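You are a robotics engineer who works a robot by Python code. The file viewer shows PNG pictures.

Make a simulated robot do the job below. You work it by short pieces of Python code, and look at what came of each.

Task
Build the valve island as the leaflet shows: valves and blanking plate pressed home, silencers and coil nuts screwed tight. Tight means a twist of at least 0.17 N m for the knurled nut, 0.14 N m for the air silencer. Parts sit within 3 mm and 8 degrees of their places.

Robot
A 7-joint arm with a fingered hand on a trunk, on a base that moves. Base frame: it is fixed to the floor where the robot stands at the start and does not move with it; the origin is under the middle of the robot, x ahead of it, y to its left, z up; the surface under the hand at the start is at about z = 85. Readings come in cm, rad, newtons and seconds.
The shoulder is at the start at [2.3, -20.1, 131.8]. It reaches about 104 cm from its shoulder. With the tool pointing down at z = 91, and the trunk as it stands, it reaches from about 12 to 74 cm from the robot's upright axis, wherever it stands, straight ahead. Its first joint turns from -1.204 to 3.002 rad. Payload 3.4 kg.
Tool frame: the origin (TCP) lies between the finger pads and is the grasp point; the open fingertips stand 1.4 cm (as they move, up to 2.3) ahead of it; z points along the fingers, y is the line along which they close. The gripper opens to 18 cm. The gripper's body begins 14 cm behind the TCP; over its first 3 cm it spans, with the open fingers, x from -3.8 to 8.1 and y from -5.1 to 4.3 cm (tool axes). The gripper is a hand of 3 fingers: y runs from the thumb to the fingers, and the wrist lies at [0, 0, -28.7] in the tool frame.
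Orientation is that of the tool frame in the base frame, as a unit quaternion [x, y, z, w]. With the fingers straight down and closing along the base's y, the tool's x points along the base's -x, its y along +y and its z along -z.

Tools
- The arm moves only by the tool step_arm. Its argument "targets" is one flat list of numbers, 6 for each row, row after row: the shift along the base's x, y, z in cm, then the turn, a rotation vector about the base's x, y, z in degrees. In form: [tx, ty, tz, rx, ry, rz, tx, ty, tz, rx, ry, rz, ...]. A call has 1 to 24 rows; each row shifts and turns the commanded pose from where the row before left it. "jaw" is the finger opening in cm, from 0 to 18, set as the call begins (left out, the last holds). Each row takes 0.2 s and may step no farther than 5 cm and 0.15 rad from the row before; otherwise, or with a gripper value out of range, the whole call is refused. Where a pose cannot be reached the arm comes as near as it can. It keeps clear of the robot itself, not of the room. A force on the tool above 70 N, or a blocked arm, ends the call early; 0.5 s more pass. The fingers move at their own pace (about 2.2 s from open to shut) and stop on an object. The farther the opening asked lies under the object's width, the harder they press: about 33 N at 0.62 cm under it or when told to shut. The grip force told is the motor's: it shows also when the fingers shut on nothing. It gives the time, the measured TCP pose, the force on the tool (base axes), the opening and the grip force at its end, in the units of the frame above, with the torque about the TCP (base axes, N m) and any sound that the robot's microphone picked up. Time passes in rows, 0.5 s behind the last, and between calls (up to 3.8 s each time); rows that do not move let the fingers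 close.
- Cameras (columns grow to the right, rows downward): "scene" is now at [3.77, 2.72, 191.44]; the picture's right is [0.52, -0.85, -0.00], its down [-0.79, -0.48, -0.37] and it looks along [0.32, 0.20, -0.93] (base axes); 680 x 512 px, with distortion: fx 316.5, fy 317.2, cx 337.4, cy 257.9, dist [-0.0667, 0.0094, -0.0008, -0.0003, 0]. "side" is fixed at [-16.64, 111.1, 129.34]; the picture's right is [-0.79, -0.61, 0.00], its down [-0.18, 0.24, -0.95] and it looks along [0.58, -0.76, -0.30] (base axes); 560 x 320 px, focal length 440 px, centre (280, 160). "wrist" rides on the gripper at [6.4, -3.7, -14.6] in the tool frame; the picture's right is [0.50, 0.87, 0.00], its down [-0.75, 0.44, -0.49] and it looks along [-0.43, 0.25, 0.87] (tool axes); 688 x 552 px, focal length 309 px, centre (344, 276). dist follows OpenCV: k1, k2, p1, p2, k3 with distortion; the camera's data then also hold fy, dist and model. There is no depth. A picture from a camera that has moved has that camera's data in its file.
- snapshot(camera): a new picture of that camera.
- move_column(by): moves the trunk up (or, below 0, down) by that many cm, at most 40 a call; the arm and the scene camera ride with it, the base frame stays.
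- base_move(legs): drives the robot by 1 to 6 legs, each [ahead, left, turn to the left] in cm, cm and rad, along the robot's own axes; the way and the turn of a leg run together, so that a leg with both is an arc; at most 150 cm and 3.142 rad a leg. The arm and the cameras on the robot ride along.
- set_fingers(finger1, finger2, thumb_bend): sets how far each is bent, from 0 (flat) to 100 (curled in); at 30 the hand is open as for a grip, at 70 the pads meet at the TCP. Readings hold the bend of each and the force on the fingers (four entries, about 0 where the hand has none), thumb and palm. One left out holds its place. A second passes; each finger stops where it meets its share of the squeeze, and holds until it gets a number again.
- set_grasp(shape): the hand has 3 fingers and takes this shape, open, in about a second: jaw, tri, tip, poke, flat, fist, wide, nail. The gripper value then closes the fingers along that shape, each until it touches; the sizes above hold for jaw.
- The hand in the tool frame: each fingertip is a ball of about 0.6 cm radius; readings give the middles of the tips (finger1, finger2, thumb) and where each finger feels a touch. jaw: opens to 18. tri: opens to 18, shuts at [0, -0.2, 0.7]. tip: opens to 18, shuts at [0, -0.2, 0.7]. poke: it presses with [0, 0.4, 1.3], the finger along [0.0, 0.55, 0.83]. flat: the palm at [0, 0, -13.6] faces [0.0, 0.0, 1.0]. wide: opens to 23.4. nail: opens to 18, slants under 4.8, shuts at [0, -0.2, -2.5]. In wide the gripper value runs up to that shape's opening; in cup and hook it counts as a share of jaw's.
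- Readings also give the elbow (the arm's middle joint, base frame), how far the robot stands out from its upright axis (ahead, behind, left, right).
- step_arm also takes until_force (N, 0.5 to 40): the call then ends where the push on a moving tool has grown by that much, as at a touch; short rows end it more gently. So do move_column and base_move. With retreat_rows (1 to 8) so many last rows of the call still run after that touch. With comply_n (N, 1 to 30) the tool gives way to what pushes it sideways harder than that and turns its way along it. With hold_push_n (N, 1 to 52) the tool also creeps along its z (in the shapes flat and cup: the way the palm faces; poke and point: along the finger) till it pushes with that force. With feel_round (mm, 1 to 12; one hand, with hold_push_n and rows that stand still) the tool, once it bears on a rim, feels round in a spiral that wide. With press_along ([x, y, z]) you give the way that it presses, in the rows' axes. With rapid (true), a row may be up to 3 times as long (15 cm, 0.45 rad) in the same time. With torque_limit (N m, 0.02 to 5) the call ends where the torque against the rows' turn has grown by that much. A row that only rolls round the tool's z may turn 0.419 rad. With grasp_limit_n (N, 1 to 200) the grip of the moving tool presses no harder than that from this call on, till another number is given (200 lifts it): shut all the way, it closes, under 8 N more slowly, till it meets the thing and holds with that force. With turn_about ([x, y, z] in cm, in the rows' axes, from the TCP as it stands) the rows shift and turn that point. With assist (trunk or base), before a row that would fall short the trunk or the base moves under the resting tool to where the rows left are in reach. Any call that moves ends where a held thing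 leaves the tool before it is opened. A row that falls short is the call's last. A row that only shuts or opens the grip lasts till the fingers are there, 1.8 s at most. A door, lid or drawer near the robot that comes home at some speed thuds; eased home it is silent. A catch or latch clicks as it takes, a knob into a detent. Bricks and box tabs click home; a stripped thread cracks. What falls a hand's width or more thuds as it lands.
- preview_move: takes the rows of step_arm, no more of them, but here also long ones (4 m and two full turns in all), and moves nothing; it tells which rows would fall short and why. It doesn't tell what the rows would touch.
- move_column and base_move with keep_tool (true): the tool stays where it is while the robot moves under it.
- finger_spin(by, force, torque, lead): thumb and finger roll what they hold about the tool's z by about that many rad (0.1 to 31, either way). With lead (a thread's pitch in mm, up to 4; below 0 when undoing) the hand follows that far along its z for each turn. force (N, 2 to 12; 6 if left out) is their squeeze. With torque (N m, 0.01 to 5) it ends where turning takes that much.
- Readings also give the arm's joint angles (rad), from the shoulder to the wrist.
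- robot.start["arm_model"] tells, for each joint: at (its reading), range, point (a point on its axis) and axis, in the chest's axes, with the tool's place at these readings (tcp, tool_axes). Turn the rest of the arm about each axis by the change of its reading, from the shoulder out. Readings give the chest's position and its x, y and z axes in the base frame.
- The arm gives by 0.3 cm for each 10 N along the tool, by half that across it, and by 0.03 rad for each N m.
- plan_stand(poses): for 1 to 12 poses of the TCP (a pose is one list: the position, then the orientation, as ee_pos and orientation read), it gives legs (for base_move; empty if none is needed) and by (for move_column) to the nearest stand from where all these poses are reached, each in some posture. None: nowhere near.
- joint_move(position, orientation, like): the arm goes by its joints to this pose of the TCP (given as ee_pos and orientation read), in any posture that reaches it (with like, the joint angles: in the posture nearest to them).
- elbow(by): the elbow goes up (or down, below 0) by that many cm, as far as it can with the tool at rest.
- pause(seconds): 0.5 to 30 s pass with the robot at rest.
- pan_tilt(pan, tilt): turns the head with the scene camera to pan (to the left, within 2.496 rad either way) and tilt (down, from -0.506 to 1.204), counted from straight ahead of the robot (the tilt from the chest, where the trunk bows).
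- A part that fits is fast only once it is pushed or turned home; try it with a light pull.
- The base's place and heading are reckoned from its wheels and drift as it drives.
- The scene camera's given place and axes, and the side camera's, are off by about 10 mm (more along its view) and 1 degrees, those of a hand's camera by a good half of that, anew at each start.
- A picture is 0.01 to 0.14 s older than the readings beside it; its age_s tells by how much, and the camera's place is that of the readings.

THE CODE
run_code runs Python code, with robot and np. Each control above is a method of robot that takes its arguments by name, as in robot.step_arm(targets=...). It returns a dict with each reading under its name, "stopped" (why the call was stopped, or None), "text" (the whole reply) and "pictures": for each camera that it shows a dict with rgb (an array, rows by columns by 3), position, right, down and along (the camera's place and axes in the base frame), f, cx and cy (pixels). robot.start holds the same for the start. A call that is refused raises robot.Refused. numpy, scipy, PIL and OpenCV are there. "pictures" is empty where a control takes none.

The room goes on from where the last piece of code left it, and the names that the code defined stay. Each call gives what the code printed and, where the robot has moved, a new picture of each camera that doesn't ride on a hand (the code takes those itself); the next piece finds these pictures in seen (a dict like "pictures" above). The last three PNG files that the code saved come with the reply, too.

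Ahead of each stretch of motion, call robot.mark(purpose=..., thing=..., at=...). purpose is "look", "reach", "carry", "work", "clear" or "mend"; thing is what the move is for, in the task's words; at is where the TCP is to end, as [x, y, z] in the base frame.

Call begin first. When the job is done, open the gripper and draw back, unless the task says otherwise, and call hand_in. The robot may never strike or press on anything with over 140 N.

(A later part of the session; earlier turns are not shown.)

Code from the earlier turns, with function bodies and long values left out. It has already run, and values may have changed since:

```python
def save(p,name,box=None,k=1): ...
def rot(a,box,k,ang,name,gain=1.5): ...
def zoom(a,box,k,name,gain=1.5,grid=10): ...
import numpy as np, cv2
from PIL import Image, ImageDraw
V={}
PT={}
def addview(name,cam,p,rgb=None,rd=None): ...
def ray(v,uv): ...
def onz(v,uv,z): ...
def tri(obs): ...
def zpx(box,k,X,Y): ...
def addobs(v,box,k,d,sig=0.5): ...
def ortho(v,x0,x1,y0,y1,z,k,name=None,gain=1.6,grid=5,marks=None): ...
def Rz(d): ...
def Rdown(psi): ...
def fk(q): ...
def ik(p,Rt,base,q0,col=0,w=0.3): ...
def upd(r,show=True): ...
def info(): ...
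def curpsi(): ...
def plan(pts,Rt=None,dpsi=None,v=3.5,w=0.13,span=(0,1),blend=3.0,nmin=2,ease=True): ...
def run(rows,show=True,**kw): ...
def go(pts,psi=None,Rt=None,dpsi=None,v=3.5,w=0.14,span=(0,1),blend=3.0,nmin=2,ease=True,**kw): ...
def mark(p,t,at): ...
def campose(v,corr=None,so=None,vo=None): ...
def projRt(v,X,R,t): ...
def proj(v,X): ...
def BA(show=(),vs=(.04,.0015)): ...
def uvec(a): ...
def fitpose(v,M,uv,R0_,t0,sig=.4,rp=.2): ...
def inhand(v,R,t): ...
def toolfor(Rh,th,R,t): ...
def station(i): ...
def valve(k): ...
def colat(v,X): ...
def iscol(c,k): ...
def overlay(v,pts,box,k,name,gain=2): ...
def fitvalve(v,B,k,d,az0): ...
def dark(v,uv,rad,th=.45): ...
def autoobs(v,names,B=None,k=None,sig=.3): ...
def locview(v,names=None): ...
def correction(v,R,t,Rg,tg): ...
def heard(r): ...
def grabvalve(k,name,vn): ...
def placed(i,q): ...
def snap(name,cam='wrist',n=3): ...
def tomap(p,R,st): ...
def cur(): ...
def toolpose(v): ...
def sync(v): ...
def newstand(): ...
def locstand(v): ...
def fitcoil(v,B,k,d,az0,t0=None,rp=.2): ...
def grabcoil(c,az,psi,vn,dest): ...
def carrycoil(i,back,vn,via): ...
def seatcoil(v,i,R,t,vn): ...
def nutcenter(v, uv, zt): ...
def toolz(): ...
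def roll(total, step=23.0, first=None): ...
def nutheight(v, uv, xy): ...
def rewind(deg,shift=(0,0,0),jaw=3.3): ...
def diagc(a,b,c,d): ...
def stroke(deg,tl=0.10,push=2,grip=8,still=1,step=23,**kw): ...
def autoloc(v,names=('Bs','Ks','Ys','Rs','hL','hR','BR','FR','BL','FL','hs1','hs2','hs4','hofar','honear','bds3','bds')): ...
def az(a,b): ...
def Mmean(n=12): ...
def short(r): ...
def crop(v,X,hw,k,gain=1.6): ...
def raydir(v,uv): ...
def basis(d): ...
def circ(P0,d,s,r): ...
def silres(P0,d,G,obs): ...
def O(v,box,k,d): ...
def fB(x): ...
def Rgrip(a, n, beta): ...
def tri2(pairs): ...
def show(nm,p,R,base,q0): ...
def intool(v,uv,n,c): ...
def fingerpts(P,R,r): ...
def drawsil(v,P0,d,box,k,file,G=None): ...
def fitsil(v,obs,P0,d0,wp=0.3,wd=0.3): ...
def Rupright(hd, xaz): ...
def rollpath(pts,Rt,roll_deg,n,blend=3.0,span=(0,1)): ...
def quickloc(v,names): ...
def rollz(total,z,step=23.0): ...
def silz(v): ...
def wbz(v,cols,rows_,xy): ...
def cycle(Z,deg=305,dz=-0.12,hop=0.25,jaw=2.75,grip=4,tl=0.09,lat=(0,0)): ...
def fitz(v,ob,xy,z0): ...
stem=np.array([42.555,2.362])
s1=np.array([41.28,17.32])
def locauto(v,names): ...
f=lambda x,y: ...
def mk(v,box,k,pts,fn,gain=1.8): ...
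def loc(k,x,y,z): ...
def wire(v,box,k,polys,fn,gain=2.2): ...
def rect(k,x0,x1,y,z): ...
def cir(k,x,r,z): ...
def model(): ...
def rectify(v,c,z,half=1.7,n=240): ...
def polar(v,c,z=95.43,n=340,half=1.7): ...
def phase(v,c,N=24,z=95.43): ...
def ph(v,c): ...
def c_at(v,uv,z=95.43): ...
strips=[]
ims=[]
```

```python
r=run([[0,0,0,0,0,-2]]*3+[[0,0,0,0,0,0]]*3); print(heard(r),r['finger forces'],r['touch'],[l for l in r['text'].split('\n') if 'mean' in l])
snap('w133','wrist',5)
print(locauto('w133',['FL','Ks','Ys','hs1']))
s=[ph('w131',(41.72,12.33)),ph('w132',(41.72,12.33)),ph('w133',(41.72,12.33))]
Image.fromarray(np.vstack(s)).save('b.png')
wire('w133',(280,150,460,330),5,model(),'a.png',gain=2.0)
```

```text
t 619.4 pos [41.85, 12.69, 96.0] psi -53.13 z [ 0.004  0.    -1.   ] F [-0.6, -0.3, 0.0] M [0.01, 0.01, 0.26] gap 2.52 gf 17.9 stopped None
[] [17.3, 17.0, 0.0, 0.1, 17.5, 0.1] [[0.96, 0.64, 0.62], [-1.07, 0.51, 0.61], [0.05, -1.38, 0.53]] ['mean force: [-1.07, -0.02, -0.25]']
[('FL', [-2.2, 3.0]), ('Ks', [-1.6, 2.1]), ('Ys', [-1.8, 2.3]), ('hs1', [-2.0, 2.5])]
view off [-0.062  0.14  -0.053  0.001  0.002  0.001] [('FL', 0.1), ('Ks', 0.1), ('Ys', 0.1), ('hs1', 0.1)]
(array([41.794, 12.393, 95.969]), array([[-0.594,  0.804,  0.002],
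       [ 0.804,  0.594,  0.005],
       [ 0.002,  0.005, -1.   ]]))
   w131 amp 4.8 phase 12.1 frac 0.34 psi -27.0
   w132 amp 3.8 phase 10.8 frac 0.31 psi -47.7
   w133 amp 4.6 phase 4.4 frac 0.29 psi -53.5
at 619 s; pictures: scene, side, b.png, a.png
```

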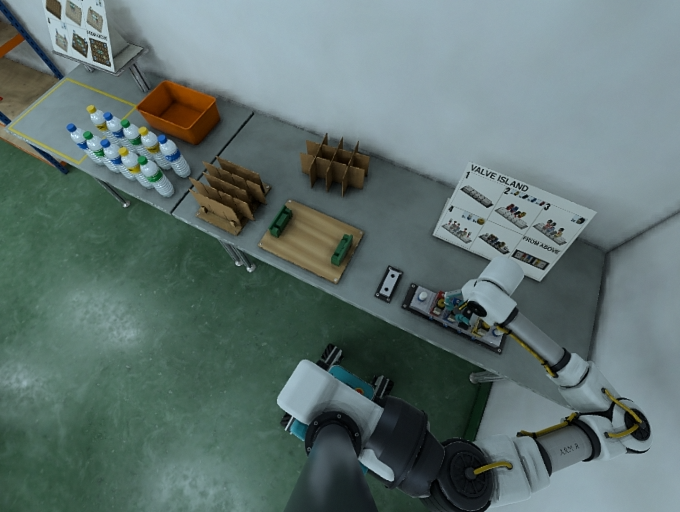

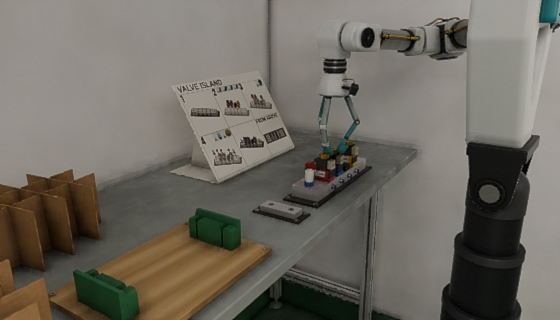

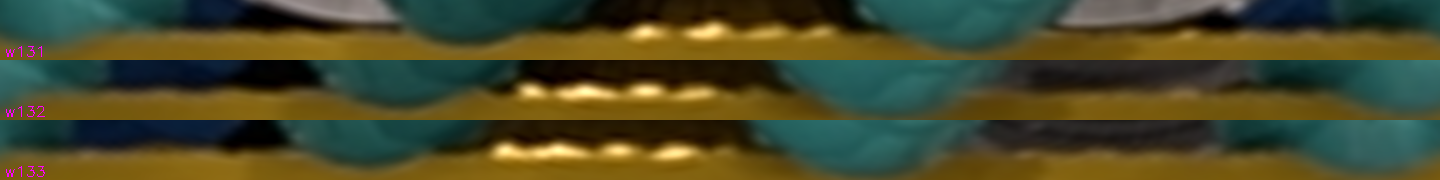

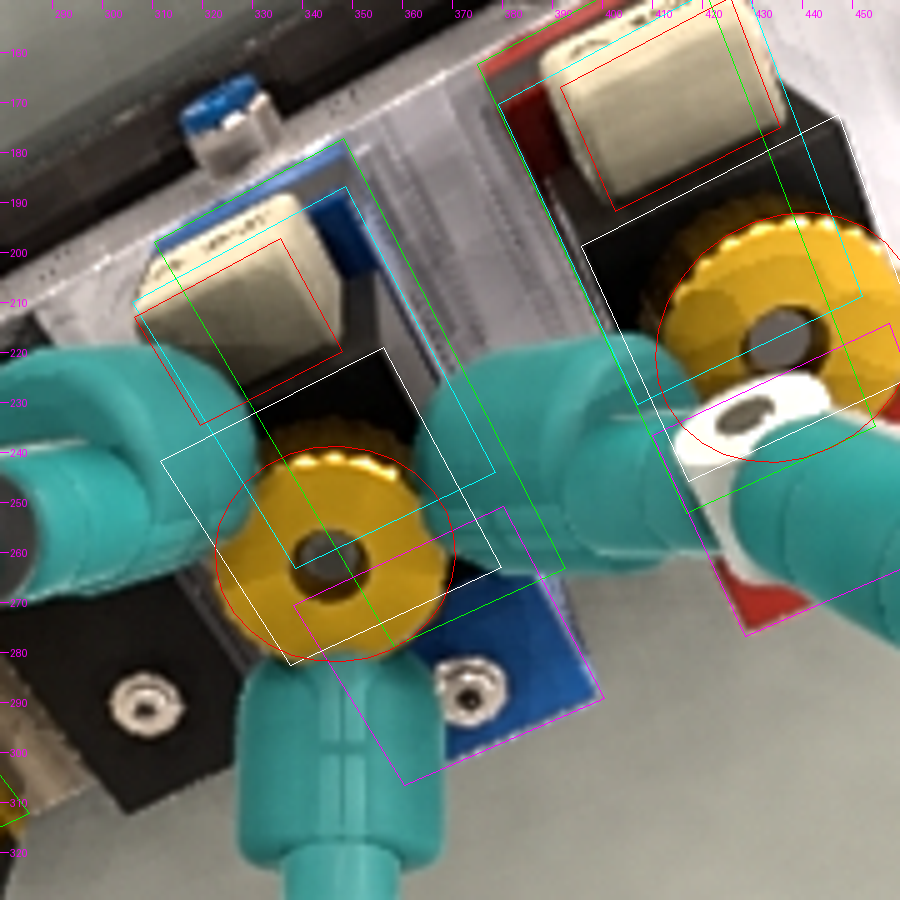

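```python
mark('clear','knurled nut',[41.7,12.4,110.0])
r=run([[0,0,0,0,0,0]]*3,jaw=3.15); print(heard(r),r['finger forces'],r['fingertips'])
snap('w134','wrist',5)
print(locauto('w134',['FL','Ks','Ys','hs1']))
s=[ph('w131',(41.72,12.33)),ph('w132',(41.72,12.33)),ph('w133',(41.72,12.33)),ph('w134',(41.72,12.33))]
Image.fromarray(np.vstack(s)).save('b.png')
wire('w134',(280,150,460,330),5,model(),'a.png',gain=2.0)
```

```text
t 620.6 pos [42.07, 12.67, 96.1] psi -53.49 z [ 0.004 -0.    -1.   ] F [-0.4, 0.1, 0.6] M [-0.04, 0.03, 0.0] gap 3.06 gf 0.1 stopped None
[] [0.2, 0.0, 0.0, 0.0, 0.1, 0.0] [[1.56, 0.9, 0.7], [-1.57, 0.86, 0.61], [0.02, -2.0, 0.63]]
[('FL', [-1.2, 4.4]), ('Ks', [1.4, 1.7]), ('Ys', [1.7, 1.2]), ('hs1', [-2.0, 2.8])]
view off [-0.196  0.013  0.141  0.001  0.002 -0.   ] [('FL', 0.1), ('Ks', 0.2), ('Ys', 0.1), ('hs1', 0.0)]
(array([41.821, 12.385, 95.969]), array([[-0.588,  0.809,  0.004],
       [ 0.809,  0.588,  0.004],
       [ 0.   ,  0.005, -1.   ]]))
   w131 amp 4.8 phase 12.1 frac 0.34 psi -27.0
   w132 amp 3.8 phase 10.8 frac 0.31 psi -47.7
   w133 amp 4.6 phase 4.4 frac 0.29 psi -53.5
   w134 amp 3.4 phase 5.5 frac 0.44 psi -54.0
at 621 s; pictures: scene, side, b.png, a.png
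```

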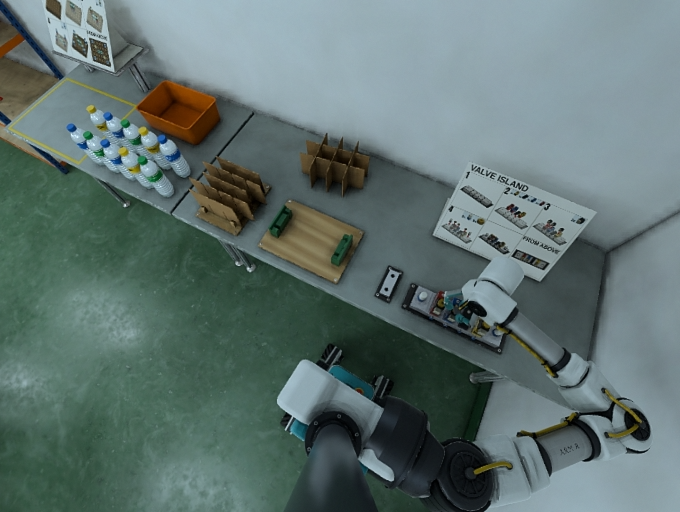

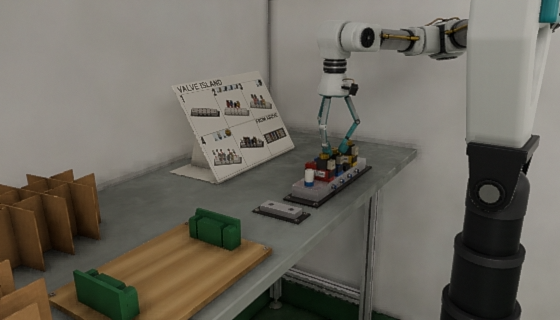

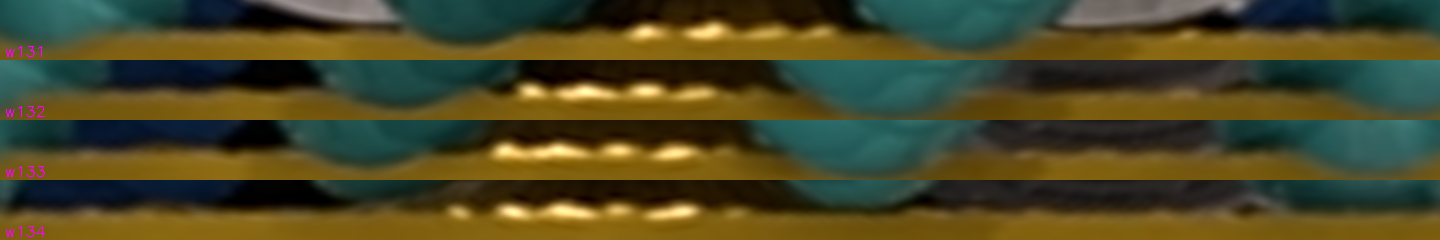

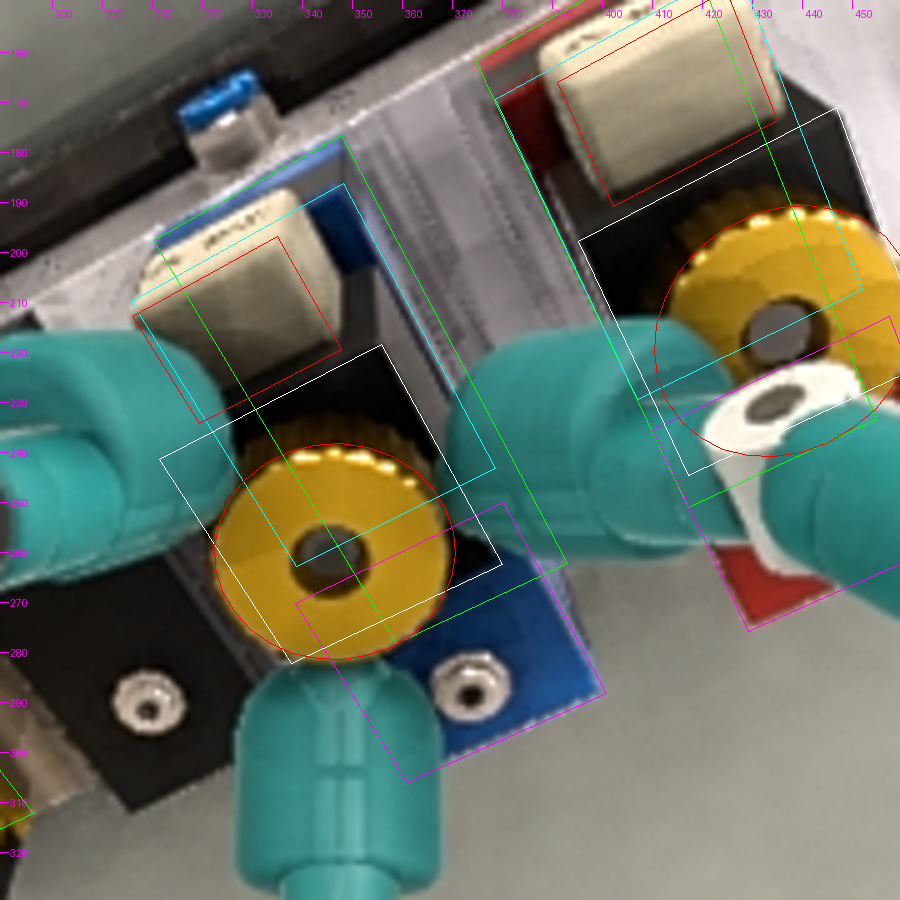

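```python
mark('mend','knurled nut',[41.75,12.35,96.0])
r=run([[-0.04,-0.03,0.02,0,0,0]]+[[0,0,0,0,0,0]]*4,jaw=0,grasp_limit_n=18); print(heard(r),r['finger forces'],r['touch'])
snap('w135','wrist',5)
r=run([[0,0,0,0,0,-2.33]]*3+[[0,0,0,0,0,0]]*2,torque_limit=0.25); print(heard(r),r['finger forces'],r['touch'])
snap('w136','wrist',5)
for v in ('w135','w136'): print(locauto(v,['FL','Ks','Ys','hs1'])[0])
s=[ph(v,(41.72,12.33)) for v in ('w133','w134','w135','w136')]
Image.fromarray(np.vstack(s)).save('b.png')
wire('w136',(280,150,460,330),5,model(),'a.png',gain=2.0)
```

```text
t 621.8 pos [41.86, 12.7, 96.07] psi -53.39 z [ 0.004 -0.002 -1.   ] F [0.8, 0.1, -0.2] M [0.04, -0.02, 0.0] gap 2.41 gf 12.5 stopped None
[] [11.4, 10.7, 0.0, 0.0, 10.7, 0.0] [[0.98, 0.65, 0.77], [-0.91, 0.53, 0.53], [-0.06, -1.3, 0.58]]
t 623.0 pos [41.89, 12.49, 95.98] psi -60.16 z [ 0.005  0.001 -1.   ] F [3.0, 0.3, 0.1] M [0.02, -0.05, 0.11] gap 2.43 gf 18.2 stopped None
[] [16.3, 15.1, 0.0, 0.0, 16.8, 0.0] [[1.02, 0.69, 0.74], [-0.81, 0.68, 0.59], [0.14, -1.34, 0.61]]
[('FL', [-1.0, 4.1]), ('Ks', [0.8, 1.9]), ('Ys', [0.9, 1.6]), ('hs1', [-2.1, 2.9])]
view off [-0.187  0.001  0.074  0.002  0.001  0.001] [('FL', 0.0), ('Ks', 0.1), ('Ys', 0.1), ('hs1', 0.1)]
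[41.752 12.368 95.963]
[('FL', [-1.9, 5.1]), ('Ks', [-0.2, 3.3]), ('Ys', [-0.1, 3.3]), ('hs1', [-2.5, 3.8])]
view off [-0.18   0.107 -0.022  0.003  0.001 -0.001] [('FL', 0.0), ('Ks', 0.1), ('Ys', 0.0), ('hs1', 0.0)]
[41.801 12.317 95.932]
   w133 amp 4.6 phase 4.4 frac 0.29 psi -53.5
   w134 amp 3.4 phase 5.5 frac 0.44 psi -54.0
   w135 amp 4.4 phase 5.2 frac 0.31 psi -54.0
   w136 amp 4.3 phase 5.1 frac 0.31 psi -60.7
at 623 s; pictures: scene, side, b.png, a.png
```

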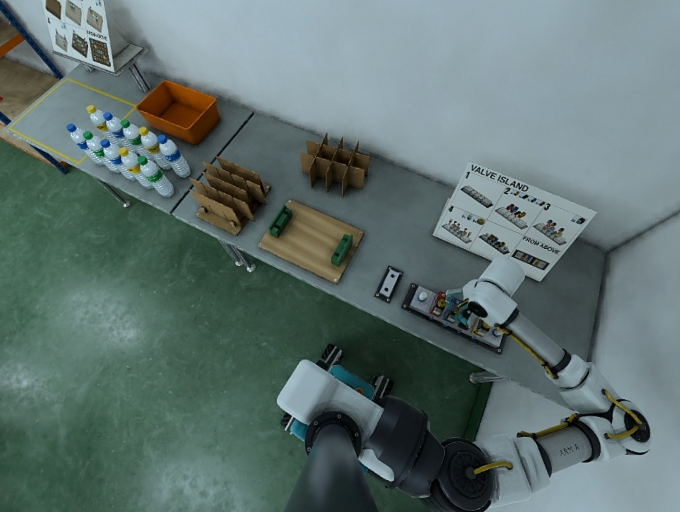

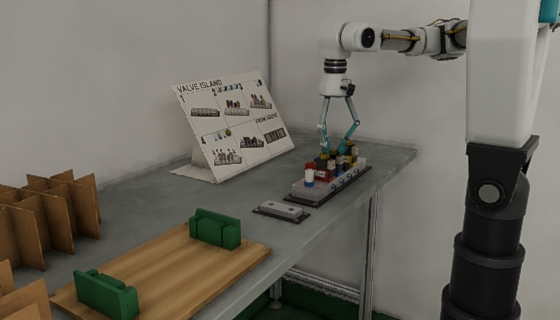

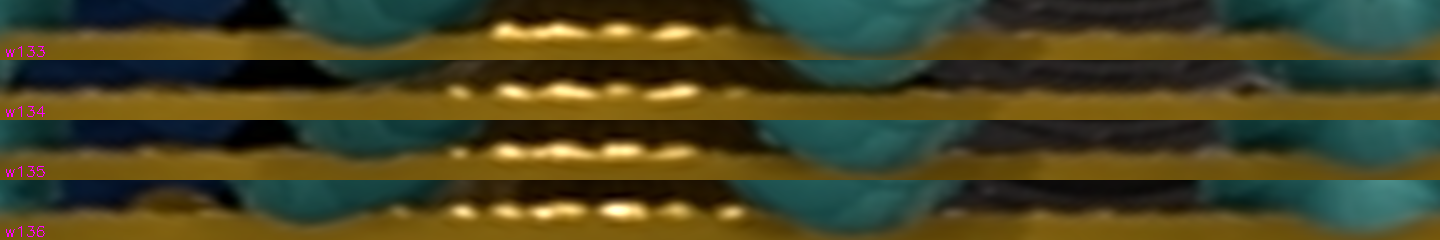

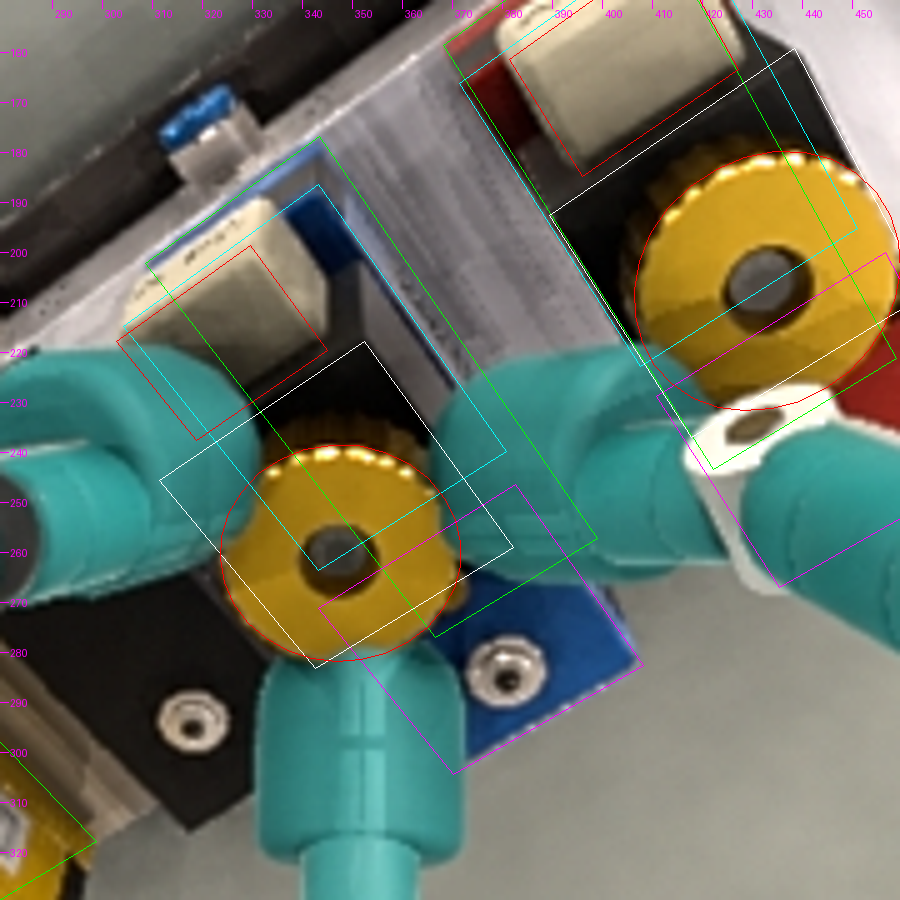

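```python
r=run([[0.015,0,0,0,0,-2]]*3+[[0,0,0,0,0,0]]*2); print(heard(r),r['finger forces'],r['touch'])
snap('w137','wrist',5)
print(locauto('w137',['FL','Ks','Ys','hs1'])[0])
s=[ph(v,(41.72,12.33)) for v in ('w135','w136','w137')]
Image.fromarray(np.vstack(s)).save('b.png')
wire('w137',(280,150,460,330),5,model(),'a.png',gain=2.0)
```

```text
t 624.5 pos [41.83, 12.76, 95.96] psi -66.59 z [ 0.004  0.002 -1.   ] F [2.3, 1.7, -0.7] M [-0.03, 0.03, 0.07] gap 2.44 gf 18.3 stopped None
[] [14.9, 17.7, 0.0, 0.0, 17.4, 0.0] [[1.01, 0.54, 0.58], [-0.95, 0.71, 0.62], [-0.13, -1.39, 0.64]]
[('FL', [-0.9, -0.4]), ('Ks', [0.3, -0.5]), ('Ys', [0.2, -0.4]), ('hs1', [-1.4, -0.7])]
view off [ 0.005 -0.044  0.053  0.002 -0.001 -0.001] [('FL', 0.1), ('Ks', 0.2), ('Ys', 0.1), ('hs1', 0.1)]
[41.812 12.403 95.965]
   w135 amp 4.4 phase 5.2 frac 0.31 psi -54.0
   w136 amp 4.3 phase 5.1 frac 0.31 psi -60.7
   w137 amp 4.1 phase 5.6 frac 0.35 psi -67.1
at 625 s; pictures: scene, side, b.png, a.png
```

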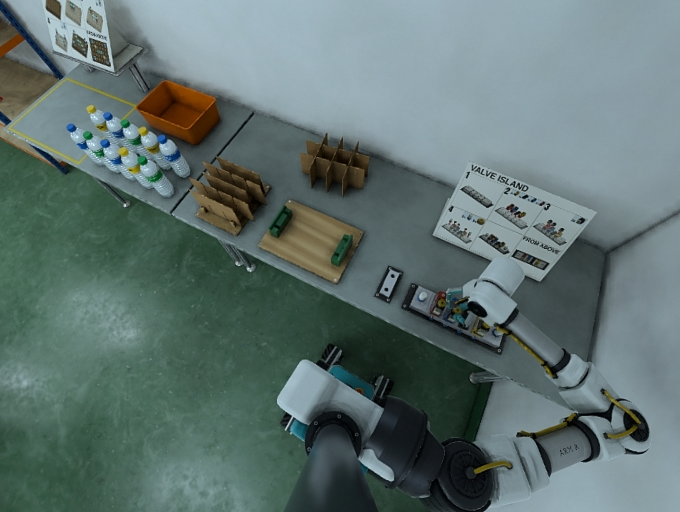

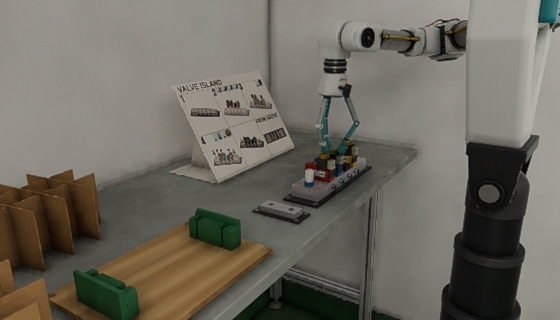

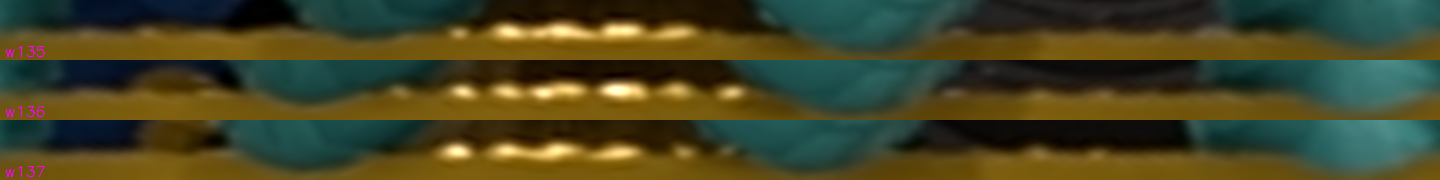

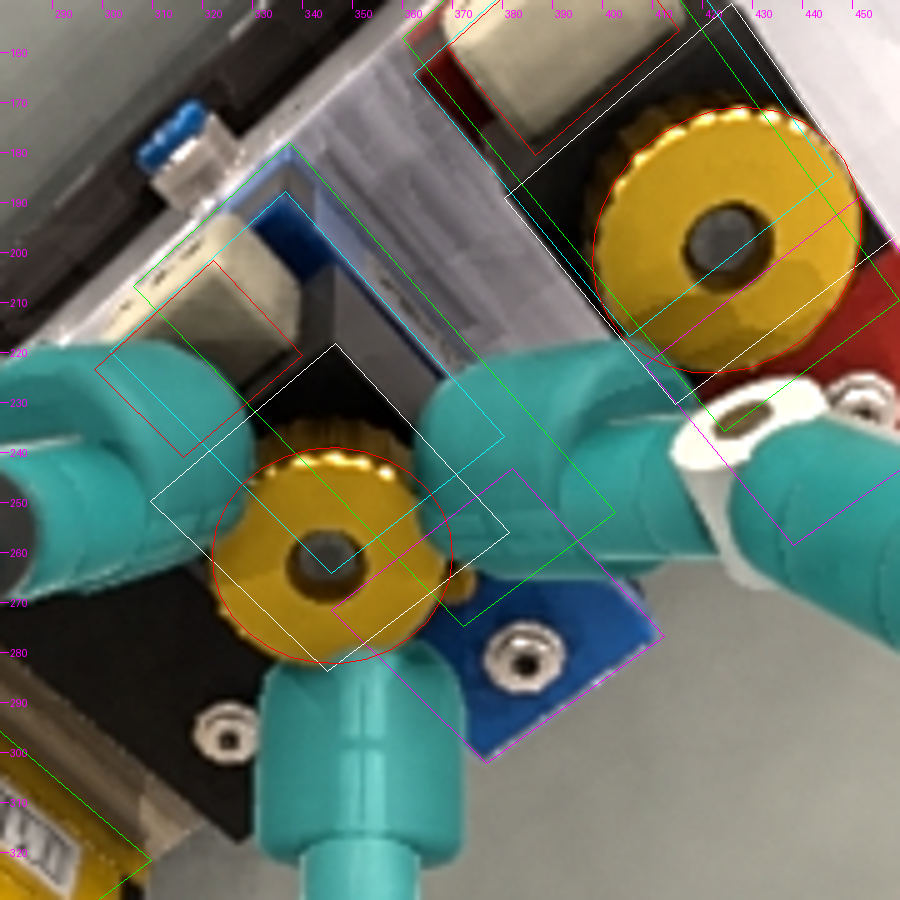

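```python
for v in ('w60','w62','w81','w92','w106','w108','w119','w120','w121','w132','w133','w136','w137'):
    rd=V[v]['rd']; P,R=toolpose(v)
    t=rd.get('touch')
    print(v,'TCPz %.2f'%P[2],'M',rd['moment'],'F',rd['wrist_force'],'ff',rd['finger forces'][:2]+rd['finger forces'][4:5],'touch',t,'tips',rd['fingertips'])
```

```text
w60 TCPz 96.00 M [0.01, -0.01, 0.06] F [-1.1, 1.7, 0.3] ff [2.9, 9.6, 10.3] touch [[0.51, 0.87, 0.49], [-1.21, 0.77, 0.65], [-0.14, -1.28, 0.7]] tips [[0.74, 1.12, 0.51], [-1.4, 1.07, 0.64], [0.06, -1.6, 0.69]]
w62 TCPz 96.06 M [-0.04, -0.05, 0.25] F [-0.4, -1.0, 0.4] ff [18.1, 20.4, 20.4] touch [[1.23, 0.65, 0.71], [-0.77, 0.84, 0.73], [0.14, -1.27, 0.68]] tips [[1.56, 0.8, 0.74], [-1.0, 1.02, 0.69], [-0.04, -1.55, 0.62]]
w81 TCPz 92.36 M [-0.02, -0.05, 0.21] F [-0.1, -2.2, 0.2] ff [17.6, 15.5, 14.8] touch [[1.13, 0.51, 0.68], [-0.76, 0.65, 0.69], [-0.01, -0.87, 0.64]] tips [[1.42, 0.61, 0.73], [-1.29, 0.77, 0.61], [-0.02, -1.24, 0.56]]
w92 TCPz 92.30 M [0.03, -0.04, 0.18] F [0.7, -1.8, -0.2] ff [16.4, 15.3, 15.8] touch [[1.15, 0.39, 0.66], [-0.76, 0.76, 0.6], [0.05, -1.11, 0.59]] tips [[1.4, 0.49, 0.71], [-1.07, 0.91, 0.59], [-0.09, -1.42, 0.55]]
w106 TCPz 96.29 M [0.0, -0.05, 0.12] F [4.8, 0.9, 0.3] ff [4.1, 8.8, 6.4] touch [[0.62, 0.86, 0.55], [-1.04, 0.63, 0.71], [-0.1, -1.22, 0.57]] tips [[0.92, 1.12, 0.62], [-1.32, 1.1, 0.76], [0.06, -1.69, 0.6]]
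w108 TCPz 96.07 M [-0.02, 0.0, 0.3] F [-0.2, -0.2, 0.6] ff [16.6, 19.9, 18.7] touch [[1.05, 0.76, 0.65], [-1.09, 0.46, 0.65], [0.01, -1.18, 0.58]] tips [[1.28, 1.01, 0.69], [-1.43, 0.76, 0.67], [-0.03, -1.42, 0.63]]
w119 TCPz 96.08 M [-0.03, 0.0, 0.1] F [0.2, -0.5, 0.2] ff [6.3, 8.4, 7.2] touch [[1.05, 0.61, 0.61], [-0.97, 0.75, 0.64], [0.01, -1.08, 0.67]] tips [[1.53, 0.83, 0.71], [-1.28, 0.94, 0.72], [-0.05, -1.48, 0.73]]
w120 TCPz 96.00 M [0.0, -0.01, 0.12] F [1.5, 0.5, 0.3] ff [17.0, 18.1, 17.5] touch [[1.07, 0.65, 0.6], [-1.12, 0.63, 0.7], [0.06, -1.09, 0.72]] tips [[1.37, 0.7, 0.61], [-1.23, 0.82, 0.68], [-0.04, -1.35, 0.72]]
w121 TCPz 96.05 M [0.03, -0.02, 0.27] F [-1.4, 0.8, -0.1] ff [17.5, 18.0, 18.9] touch [[1.11, 0.66, 0.71], [-0.98, 0.62, 0.72], [-0.02, -1.14, 0.72]] tips [[1.4, 0.81, 0.73], [-1.23, 0.82, 0.68], [-0.04, -1.35, 0.72]]
w132 TCPz 95.98 M [0.0, 0.0, 0.21] F [0.5, 0.5, 0.4] ff [16.8, 16.7, 16.9] touch [[0.98, 0.61, 0.63], [-0.9, 0.59, 0.58], [0.01, -1.36, 0.51]] tips [[1.27, 0.71, 0.58], [-1.18, 0.77, 0.62], [0.07, -1.68, 0.6]]
w133 TCPz 95.97 M [0.01, 0.01, 0.26] F [-0.6, -0.3, 0.0] ff [17.3, 17.0, 17.5] touch [[0.96, 0.64, 0.62], [-1.07, 0.51, 0.61], [0.05, -1.38, 0.53]] tips [[1.27, 0.71, 0.58], [-1.25, 0.73, 0.5], [0.07, -1.68, 0.6]]
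w136 TCPz 95.93 M [0.02, -0.05, 0.11] F [3.0, 0.3, 0.1] ff [16.3, 15.1, 16.8] touch [[1.02, 0.69, 0.74], [-0.81, 0.68, 0.59], [0.14, -1.34, 0.61]] tips [[1.32, 0.92, 0.7], [-1.07, 0.9, 0.57], [0.01, -1.68, 0.62]]
w137 TCPz 95.96 M [-0.03, 0.03, 0.07] F [2.3, 1.7, -0.7] ff [14.9, 17.7, 17.4] touch [[1.01, 0.54, 0.58], [-0.95, 0.71, 0.62], [-0.13, -1.39, 0.64]] tips [[1.21, 0.64, 0.56], [-1.07, 0.9, 0.57], [0.01, -1.68, 0.62]]
at 625 s; pictures: none, as the robot has not moved
```

```python
mark('clear','valve island',[37.5,14.0,111.0])
r=run([[0,0,0,0,0,0]]*3+[[0,0,0.6,0,0,0],[0,0,1.4,0,0,0],[0,0,1.6,0,0,0],[0,0,1.2,0,0,0]],jaw=3.2); print(heard(r),r['finger forces'])
snap('w138','wrist',5); save(V['w138'],'b.png',k=2)
print(locauto('w138',['FL','Ks','Ys','hs1'])[0])
s=ph('w138',(41.72,12.33))
wire('w138',(215,120,480,370),4,model(),'a.png',gain=2.0)
```

```text
t 627.1 pos [41.77, 12.63, 100.65] psi -66.65 z [ 0.004  0.002 -1.   ] F [0.8, 0.0, 0.4] M [-0.05, -0.01, -0.03] gap 3.15 gf 0.1 stopped None
[] [0.1, 0.1, 0.0, 0.0, 0.1, 0.0]
[('FL', [-1.0, 2.2]), ('Ks', [0.0, 1.7]), ('Ys', [-0.1, 2.0]), ('hs1', [-1.3, 1.8])]
view off [-0.089  0.038 -0.035  0.003  0.    -0.001] [('FL', 0.1), ('Ks', 0.2), ('Ys', 0.2), ('hs1', 0.1)]
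[ 41.757  12.427 100.666]
   w138 amp 3.1 phase 5.7 frac 0.79 psi -67.2
at 627 s; pictures: scene, side, b.png, a.png
```

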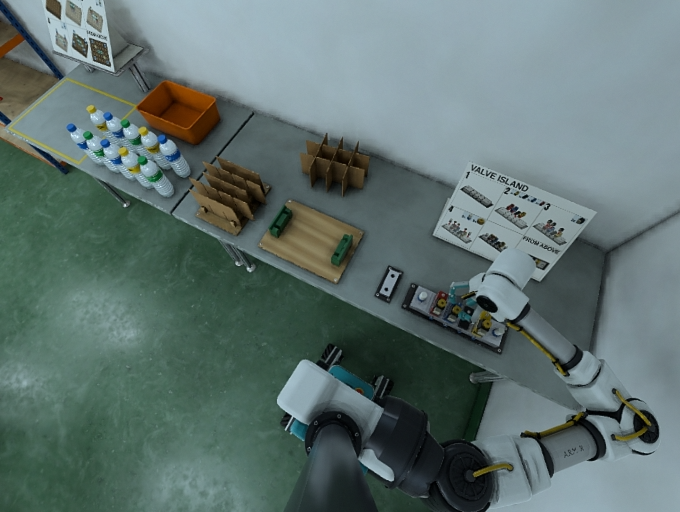

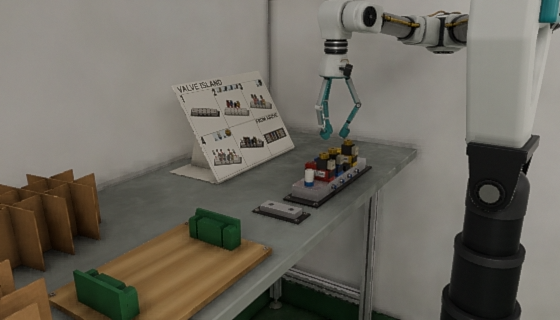

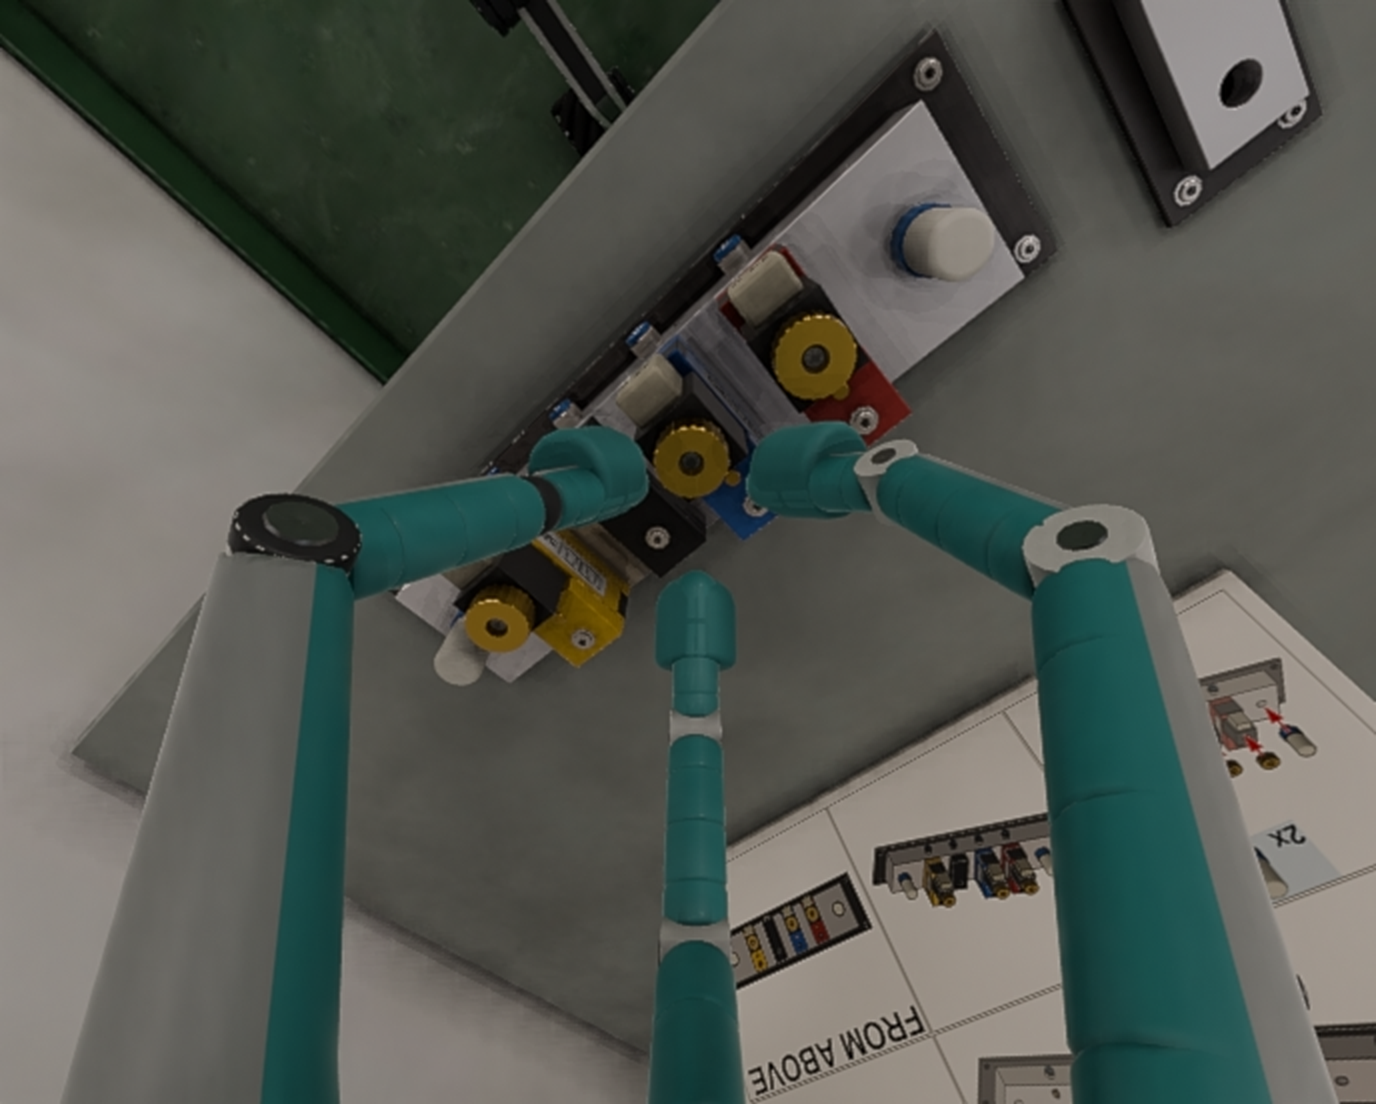

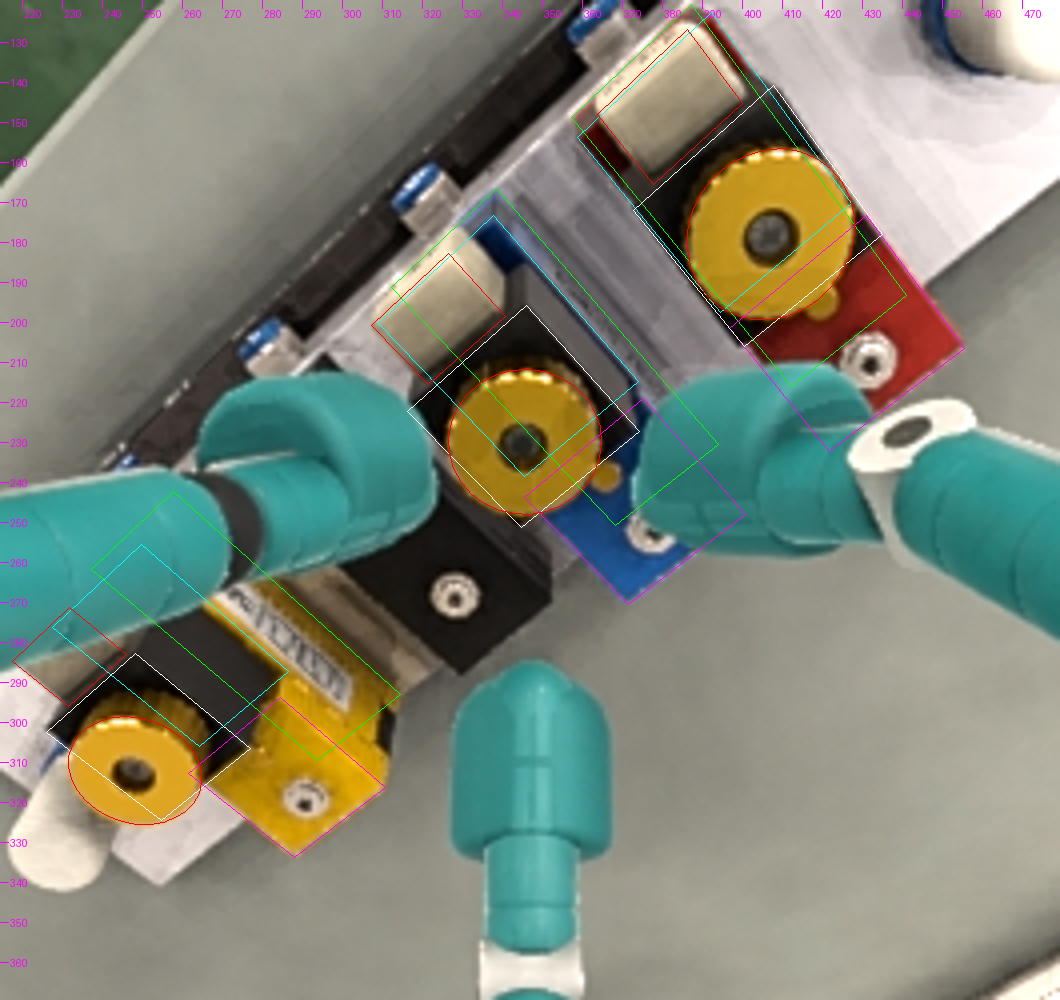

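```python
pc,R=cur()
rows=list(plan([[pc[0]-1,pc[1]+1,104.5],[37.5,17.0,111.0]],v=2.5))
t=robot.preview_move(targets=[float(x) for r_ in rows for x in r_])['text']; print(len(rows),t)
if t.startswith('every'):
    mark('clear','valve island',[37.5,17.0,111.0])
    r=run(rows,jaw=7); print(heard(r),r['finger forces'],r['elbow'])
    snap('w139','wrist',5); save(V['w139'],'b.png',k=2)
    print(locauto('w139',['FL','BL','Ks','Ys','hs1'])[0])
    wire('w139',(220,110,520,400),4,model(),'a.png',gain=2.0)
```

```text
7 every row is in reach
fingertips at the last pose, as now bent (base frame): [[37.9, 19.4, 110.5], [39.4, 15.9, 110.5], [35.6, 16.3, 110.5]]
t 629.1 pos [37.56, 17.09, 111.0] psi -66.59 z [ 0.001 -0.003 -1.   ] F [-0.8, 0.3, 0.3] M [0.0, -0.01, 0.05] gap 6.95 gf 0.0 stopped None
[] [0.0, 0.2, 0.0, 0.0, 0.1, 0.0] [28.89, -17.12, 131.78]
FL not found
BL not found
Ks not found
Ys not found
hs1 not found
[]
Traceback (most recent call last):
  File "code239", line 8, in <module>
    print(locauto('w139',['FL','BL','Ks','Ys','hs1'])[0])
          ~~~~~~~^^^^^^^^^^^^^^^^^^^^^^^^^^^^^^^^^^^^
  File "code205", line 5, in locauto
    autoobs(v,d); locview(v); sync(v); return toolpose(v)
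                  ~~~~~~~^^^
ValueError: operands could not be broadcast together with shapes (0,) (3,)
at 629 s; pictures: scene, side, b.png
```

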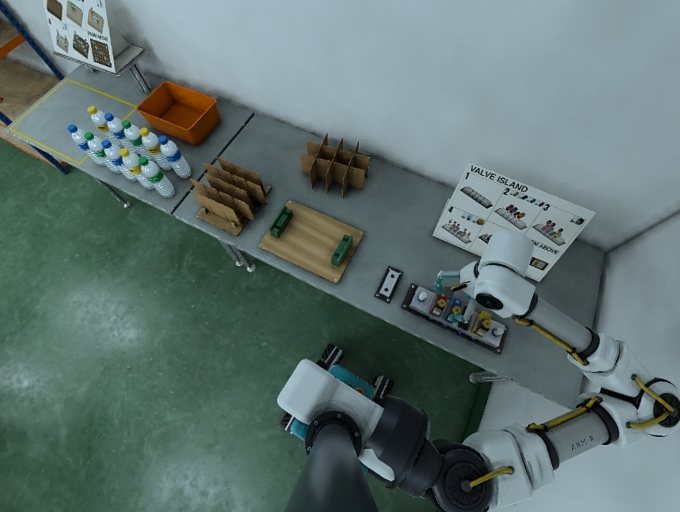

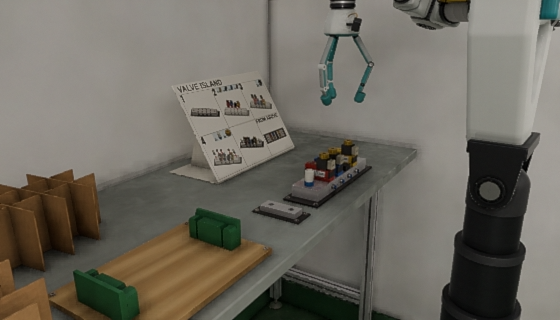

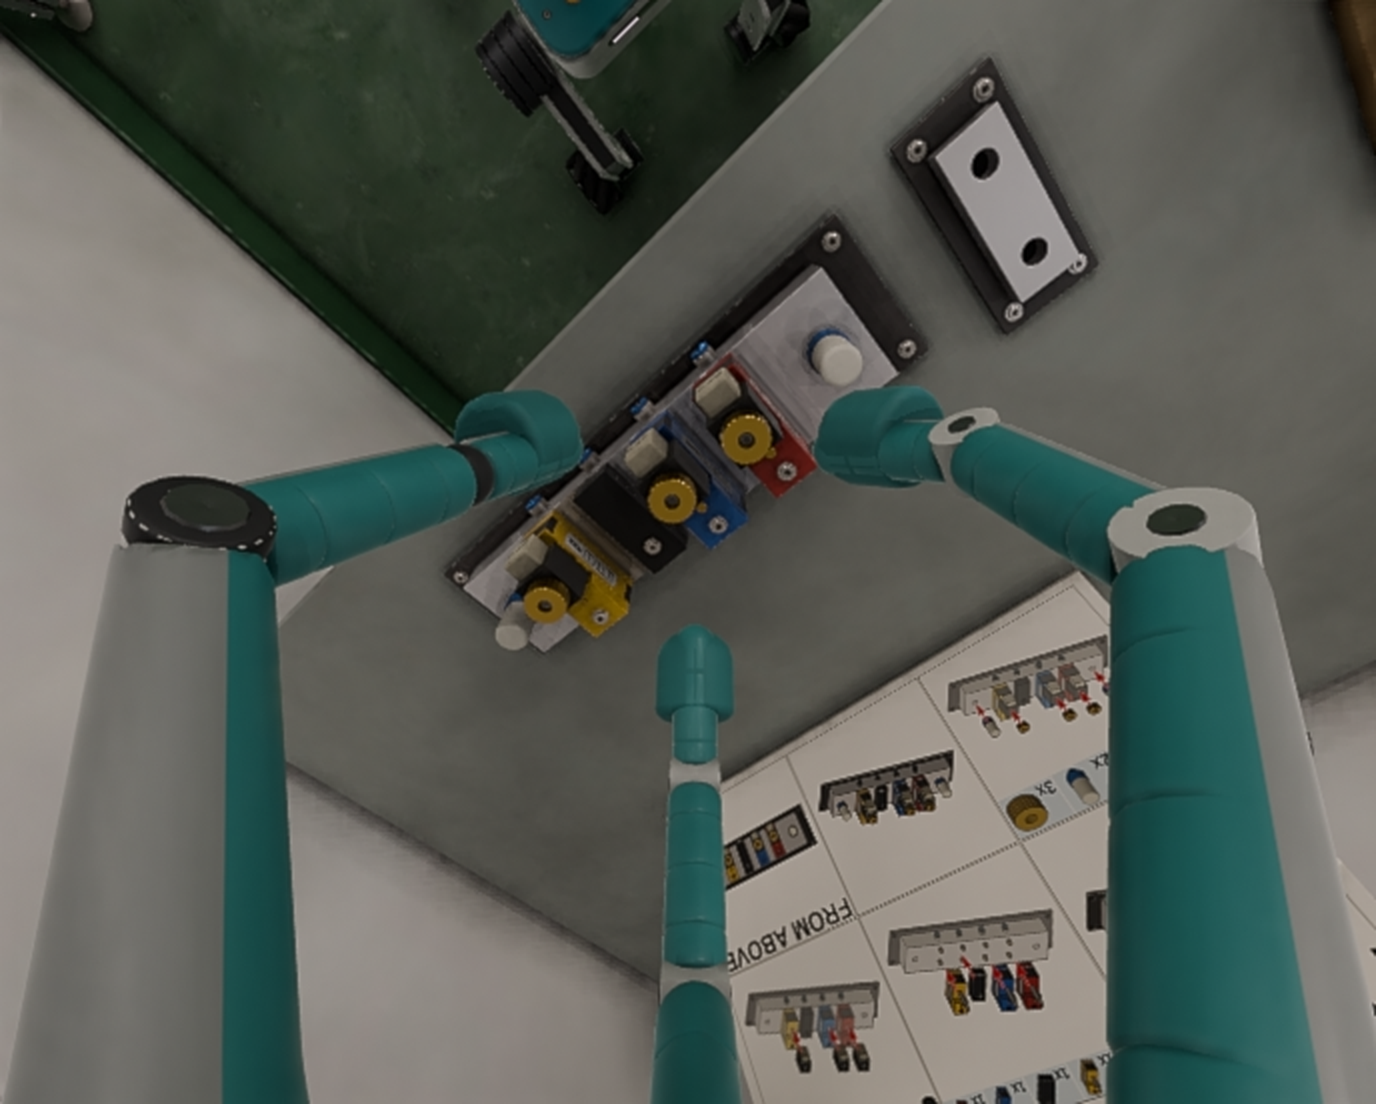

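```python
autoobs('w139',{'FL':(831,241),'BL':(906,349),'FR':(460,577),'hs1':(1013,312),'hs4':(983,88),'Ks':(651,546)})
locview('w139')
wire('w139',(220,115,470,340),5,model(),'a.png',gain=2.0)
for nme,uv,z,xy in (('red nut',(746,440),95.43,s1),('blue nut',(672,500),95.43,(41.71,12.33)),('yellow nut',(545,604),95.43,stem),('Rs',(786,471),92.62,PT['Rs'][:2]),('Bs',(718,525),92.62,PT['Bs'][:2]),('Ys',(600,618),92.62,PT['Ys'][:2]),('silL',(840,364),92.3,(41.96,23.14)),('silR',(511,635),92.3,(44.23,-3.23))):
    print(nme,np.round(onz(V['w139'],(uv[0]/2-0.5,uv[1]/2-0.5),z)[:2]-np.array(xy),2))
```

```text
[('FL', [0.8, 0.3]), ('BL', [0.9, 0.3]), ('FR', [0.2, 0.9]), ('hs1', [1.1, 0.4]), ('hs4', [1.1, 0.5]), ('Ks', [0.9, 0.9])]
view off [-0.205  0.118  0.004  0.002  0.001  0.   ] [('FL', 0.1), ('BL', 0.5), ('FR', 0.1), ('hs1', 0.3), ('hs4', 0.3), ('Ks', 0.2)]
red nut [-0.01 -0.05]
blue nut [-0.05 -0.02]
yellow nut [-0.08  0.03]
Rs [-0.14 -0.02]
Bs [-0.1  -0.01]
Ys [-0.04  0.03]
silL [-0.14 -0.06]
silR [-0.15  0.14]
at 629 s; pictures: a.png
```

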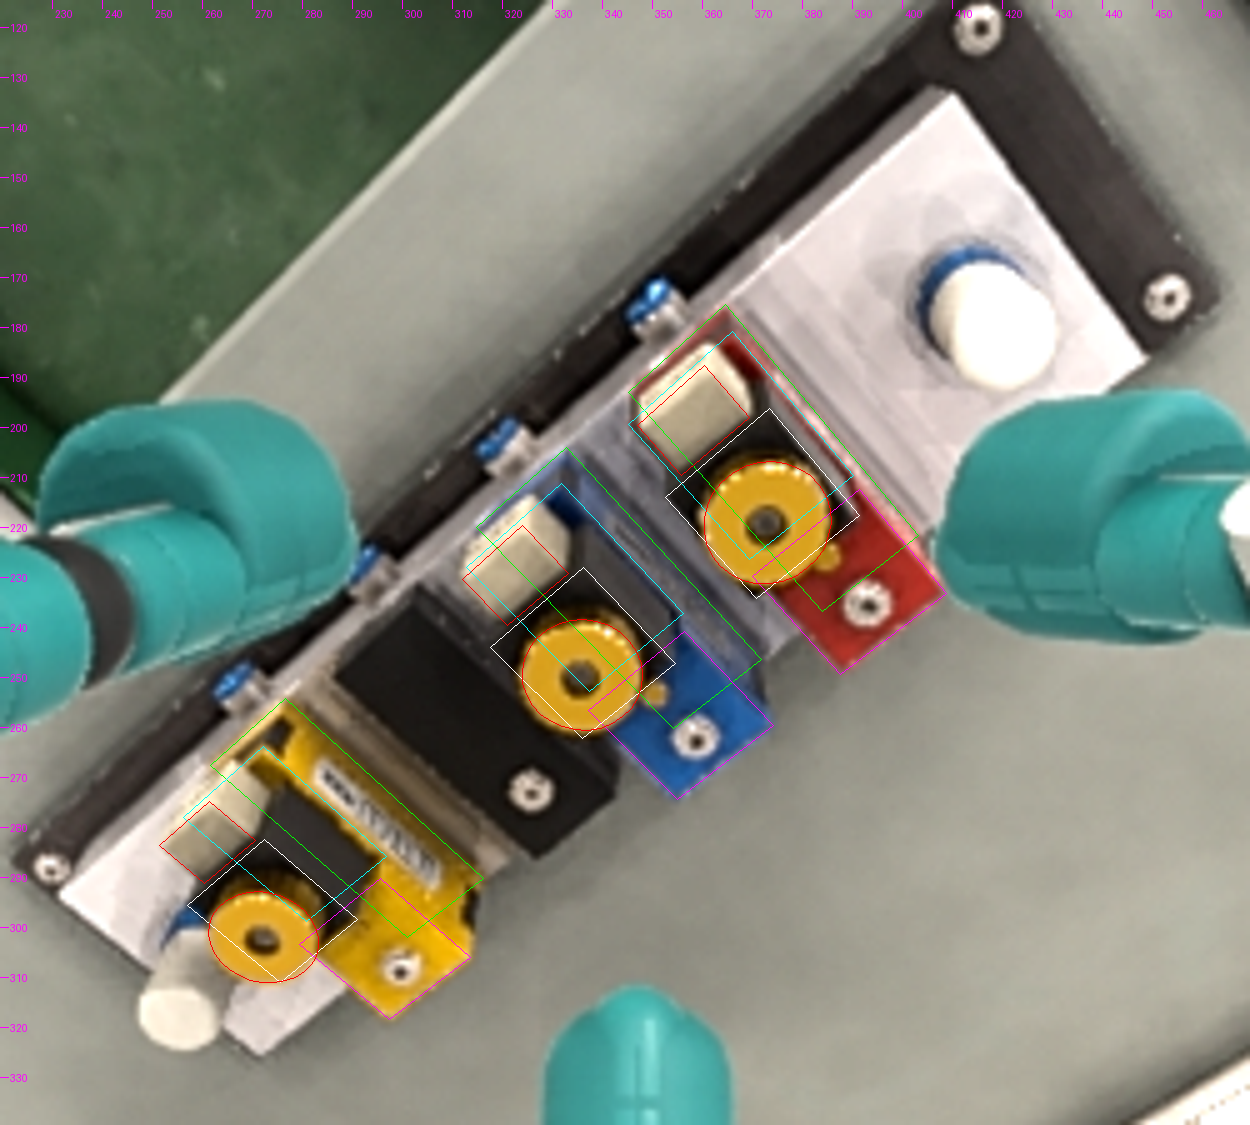

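Request:
hand_in()

```text
Handed in.
```

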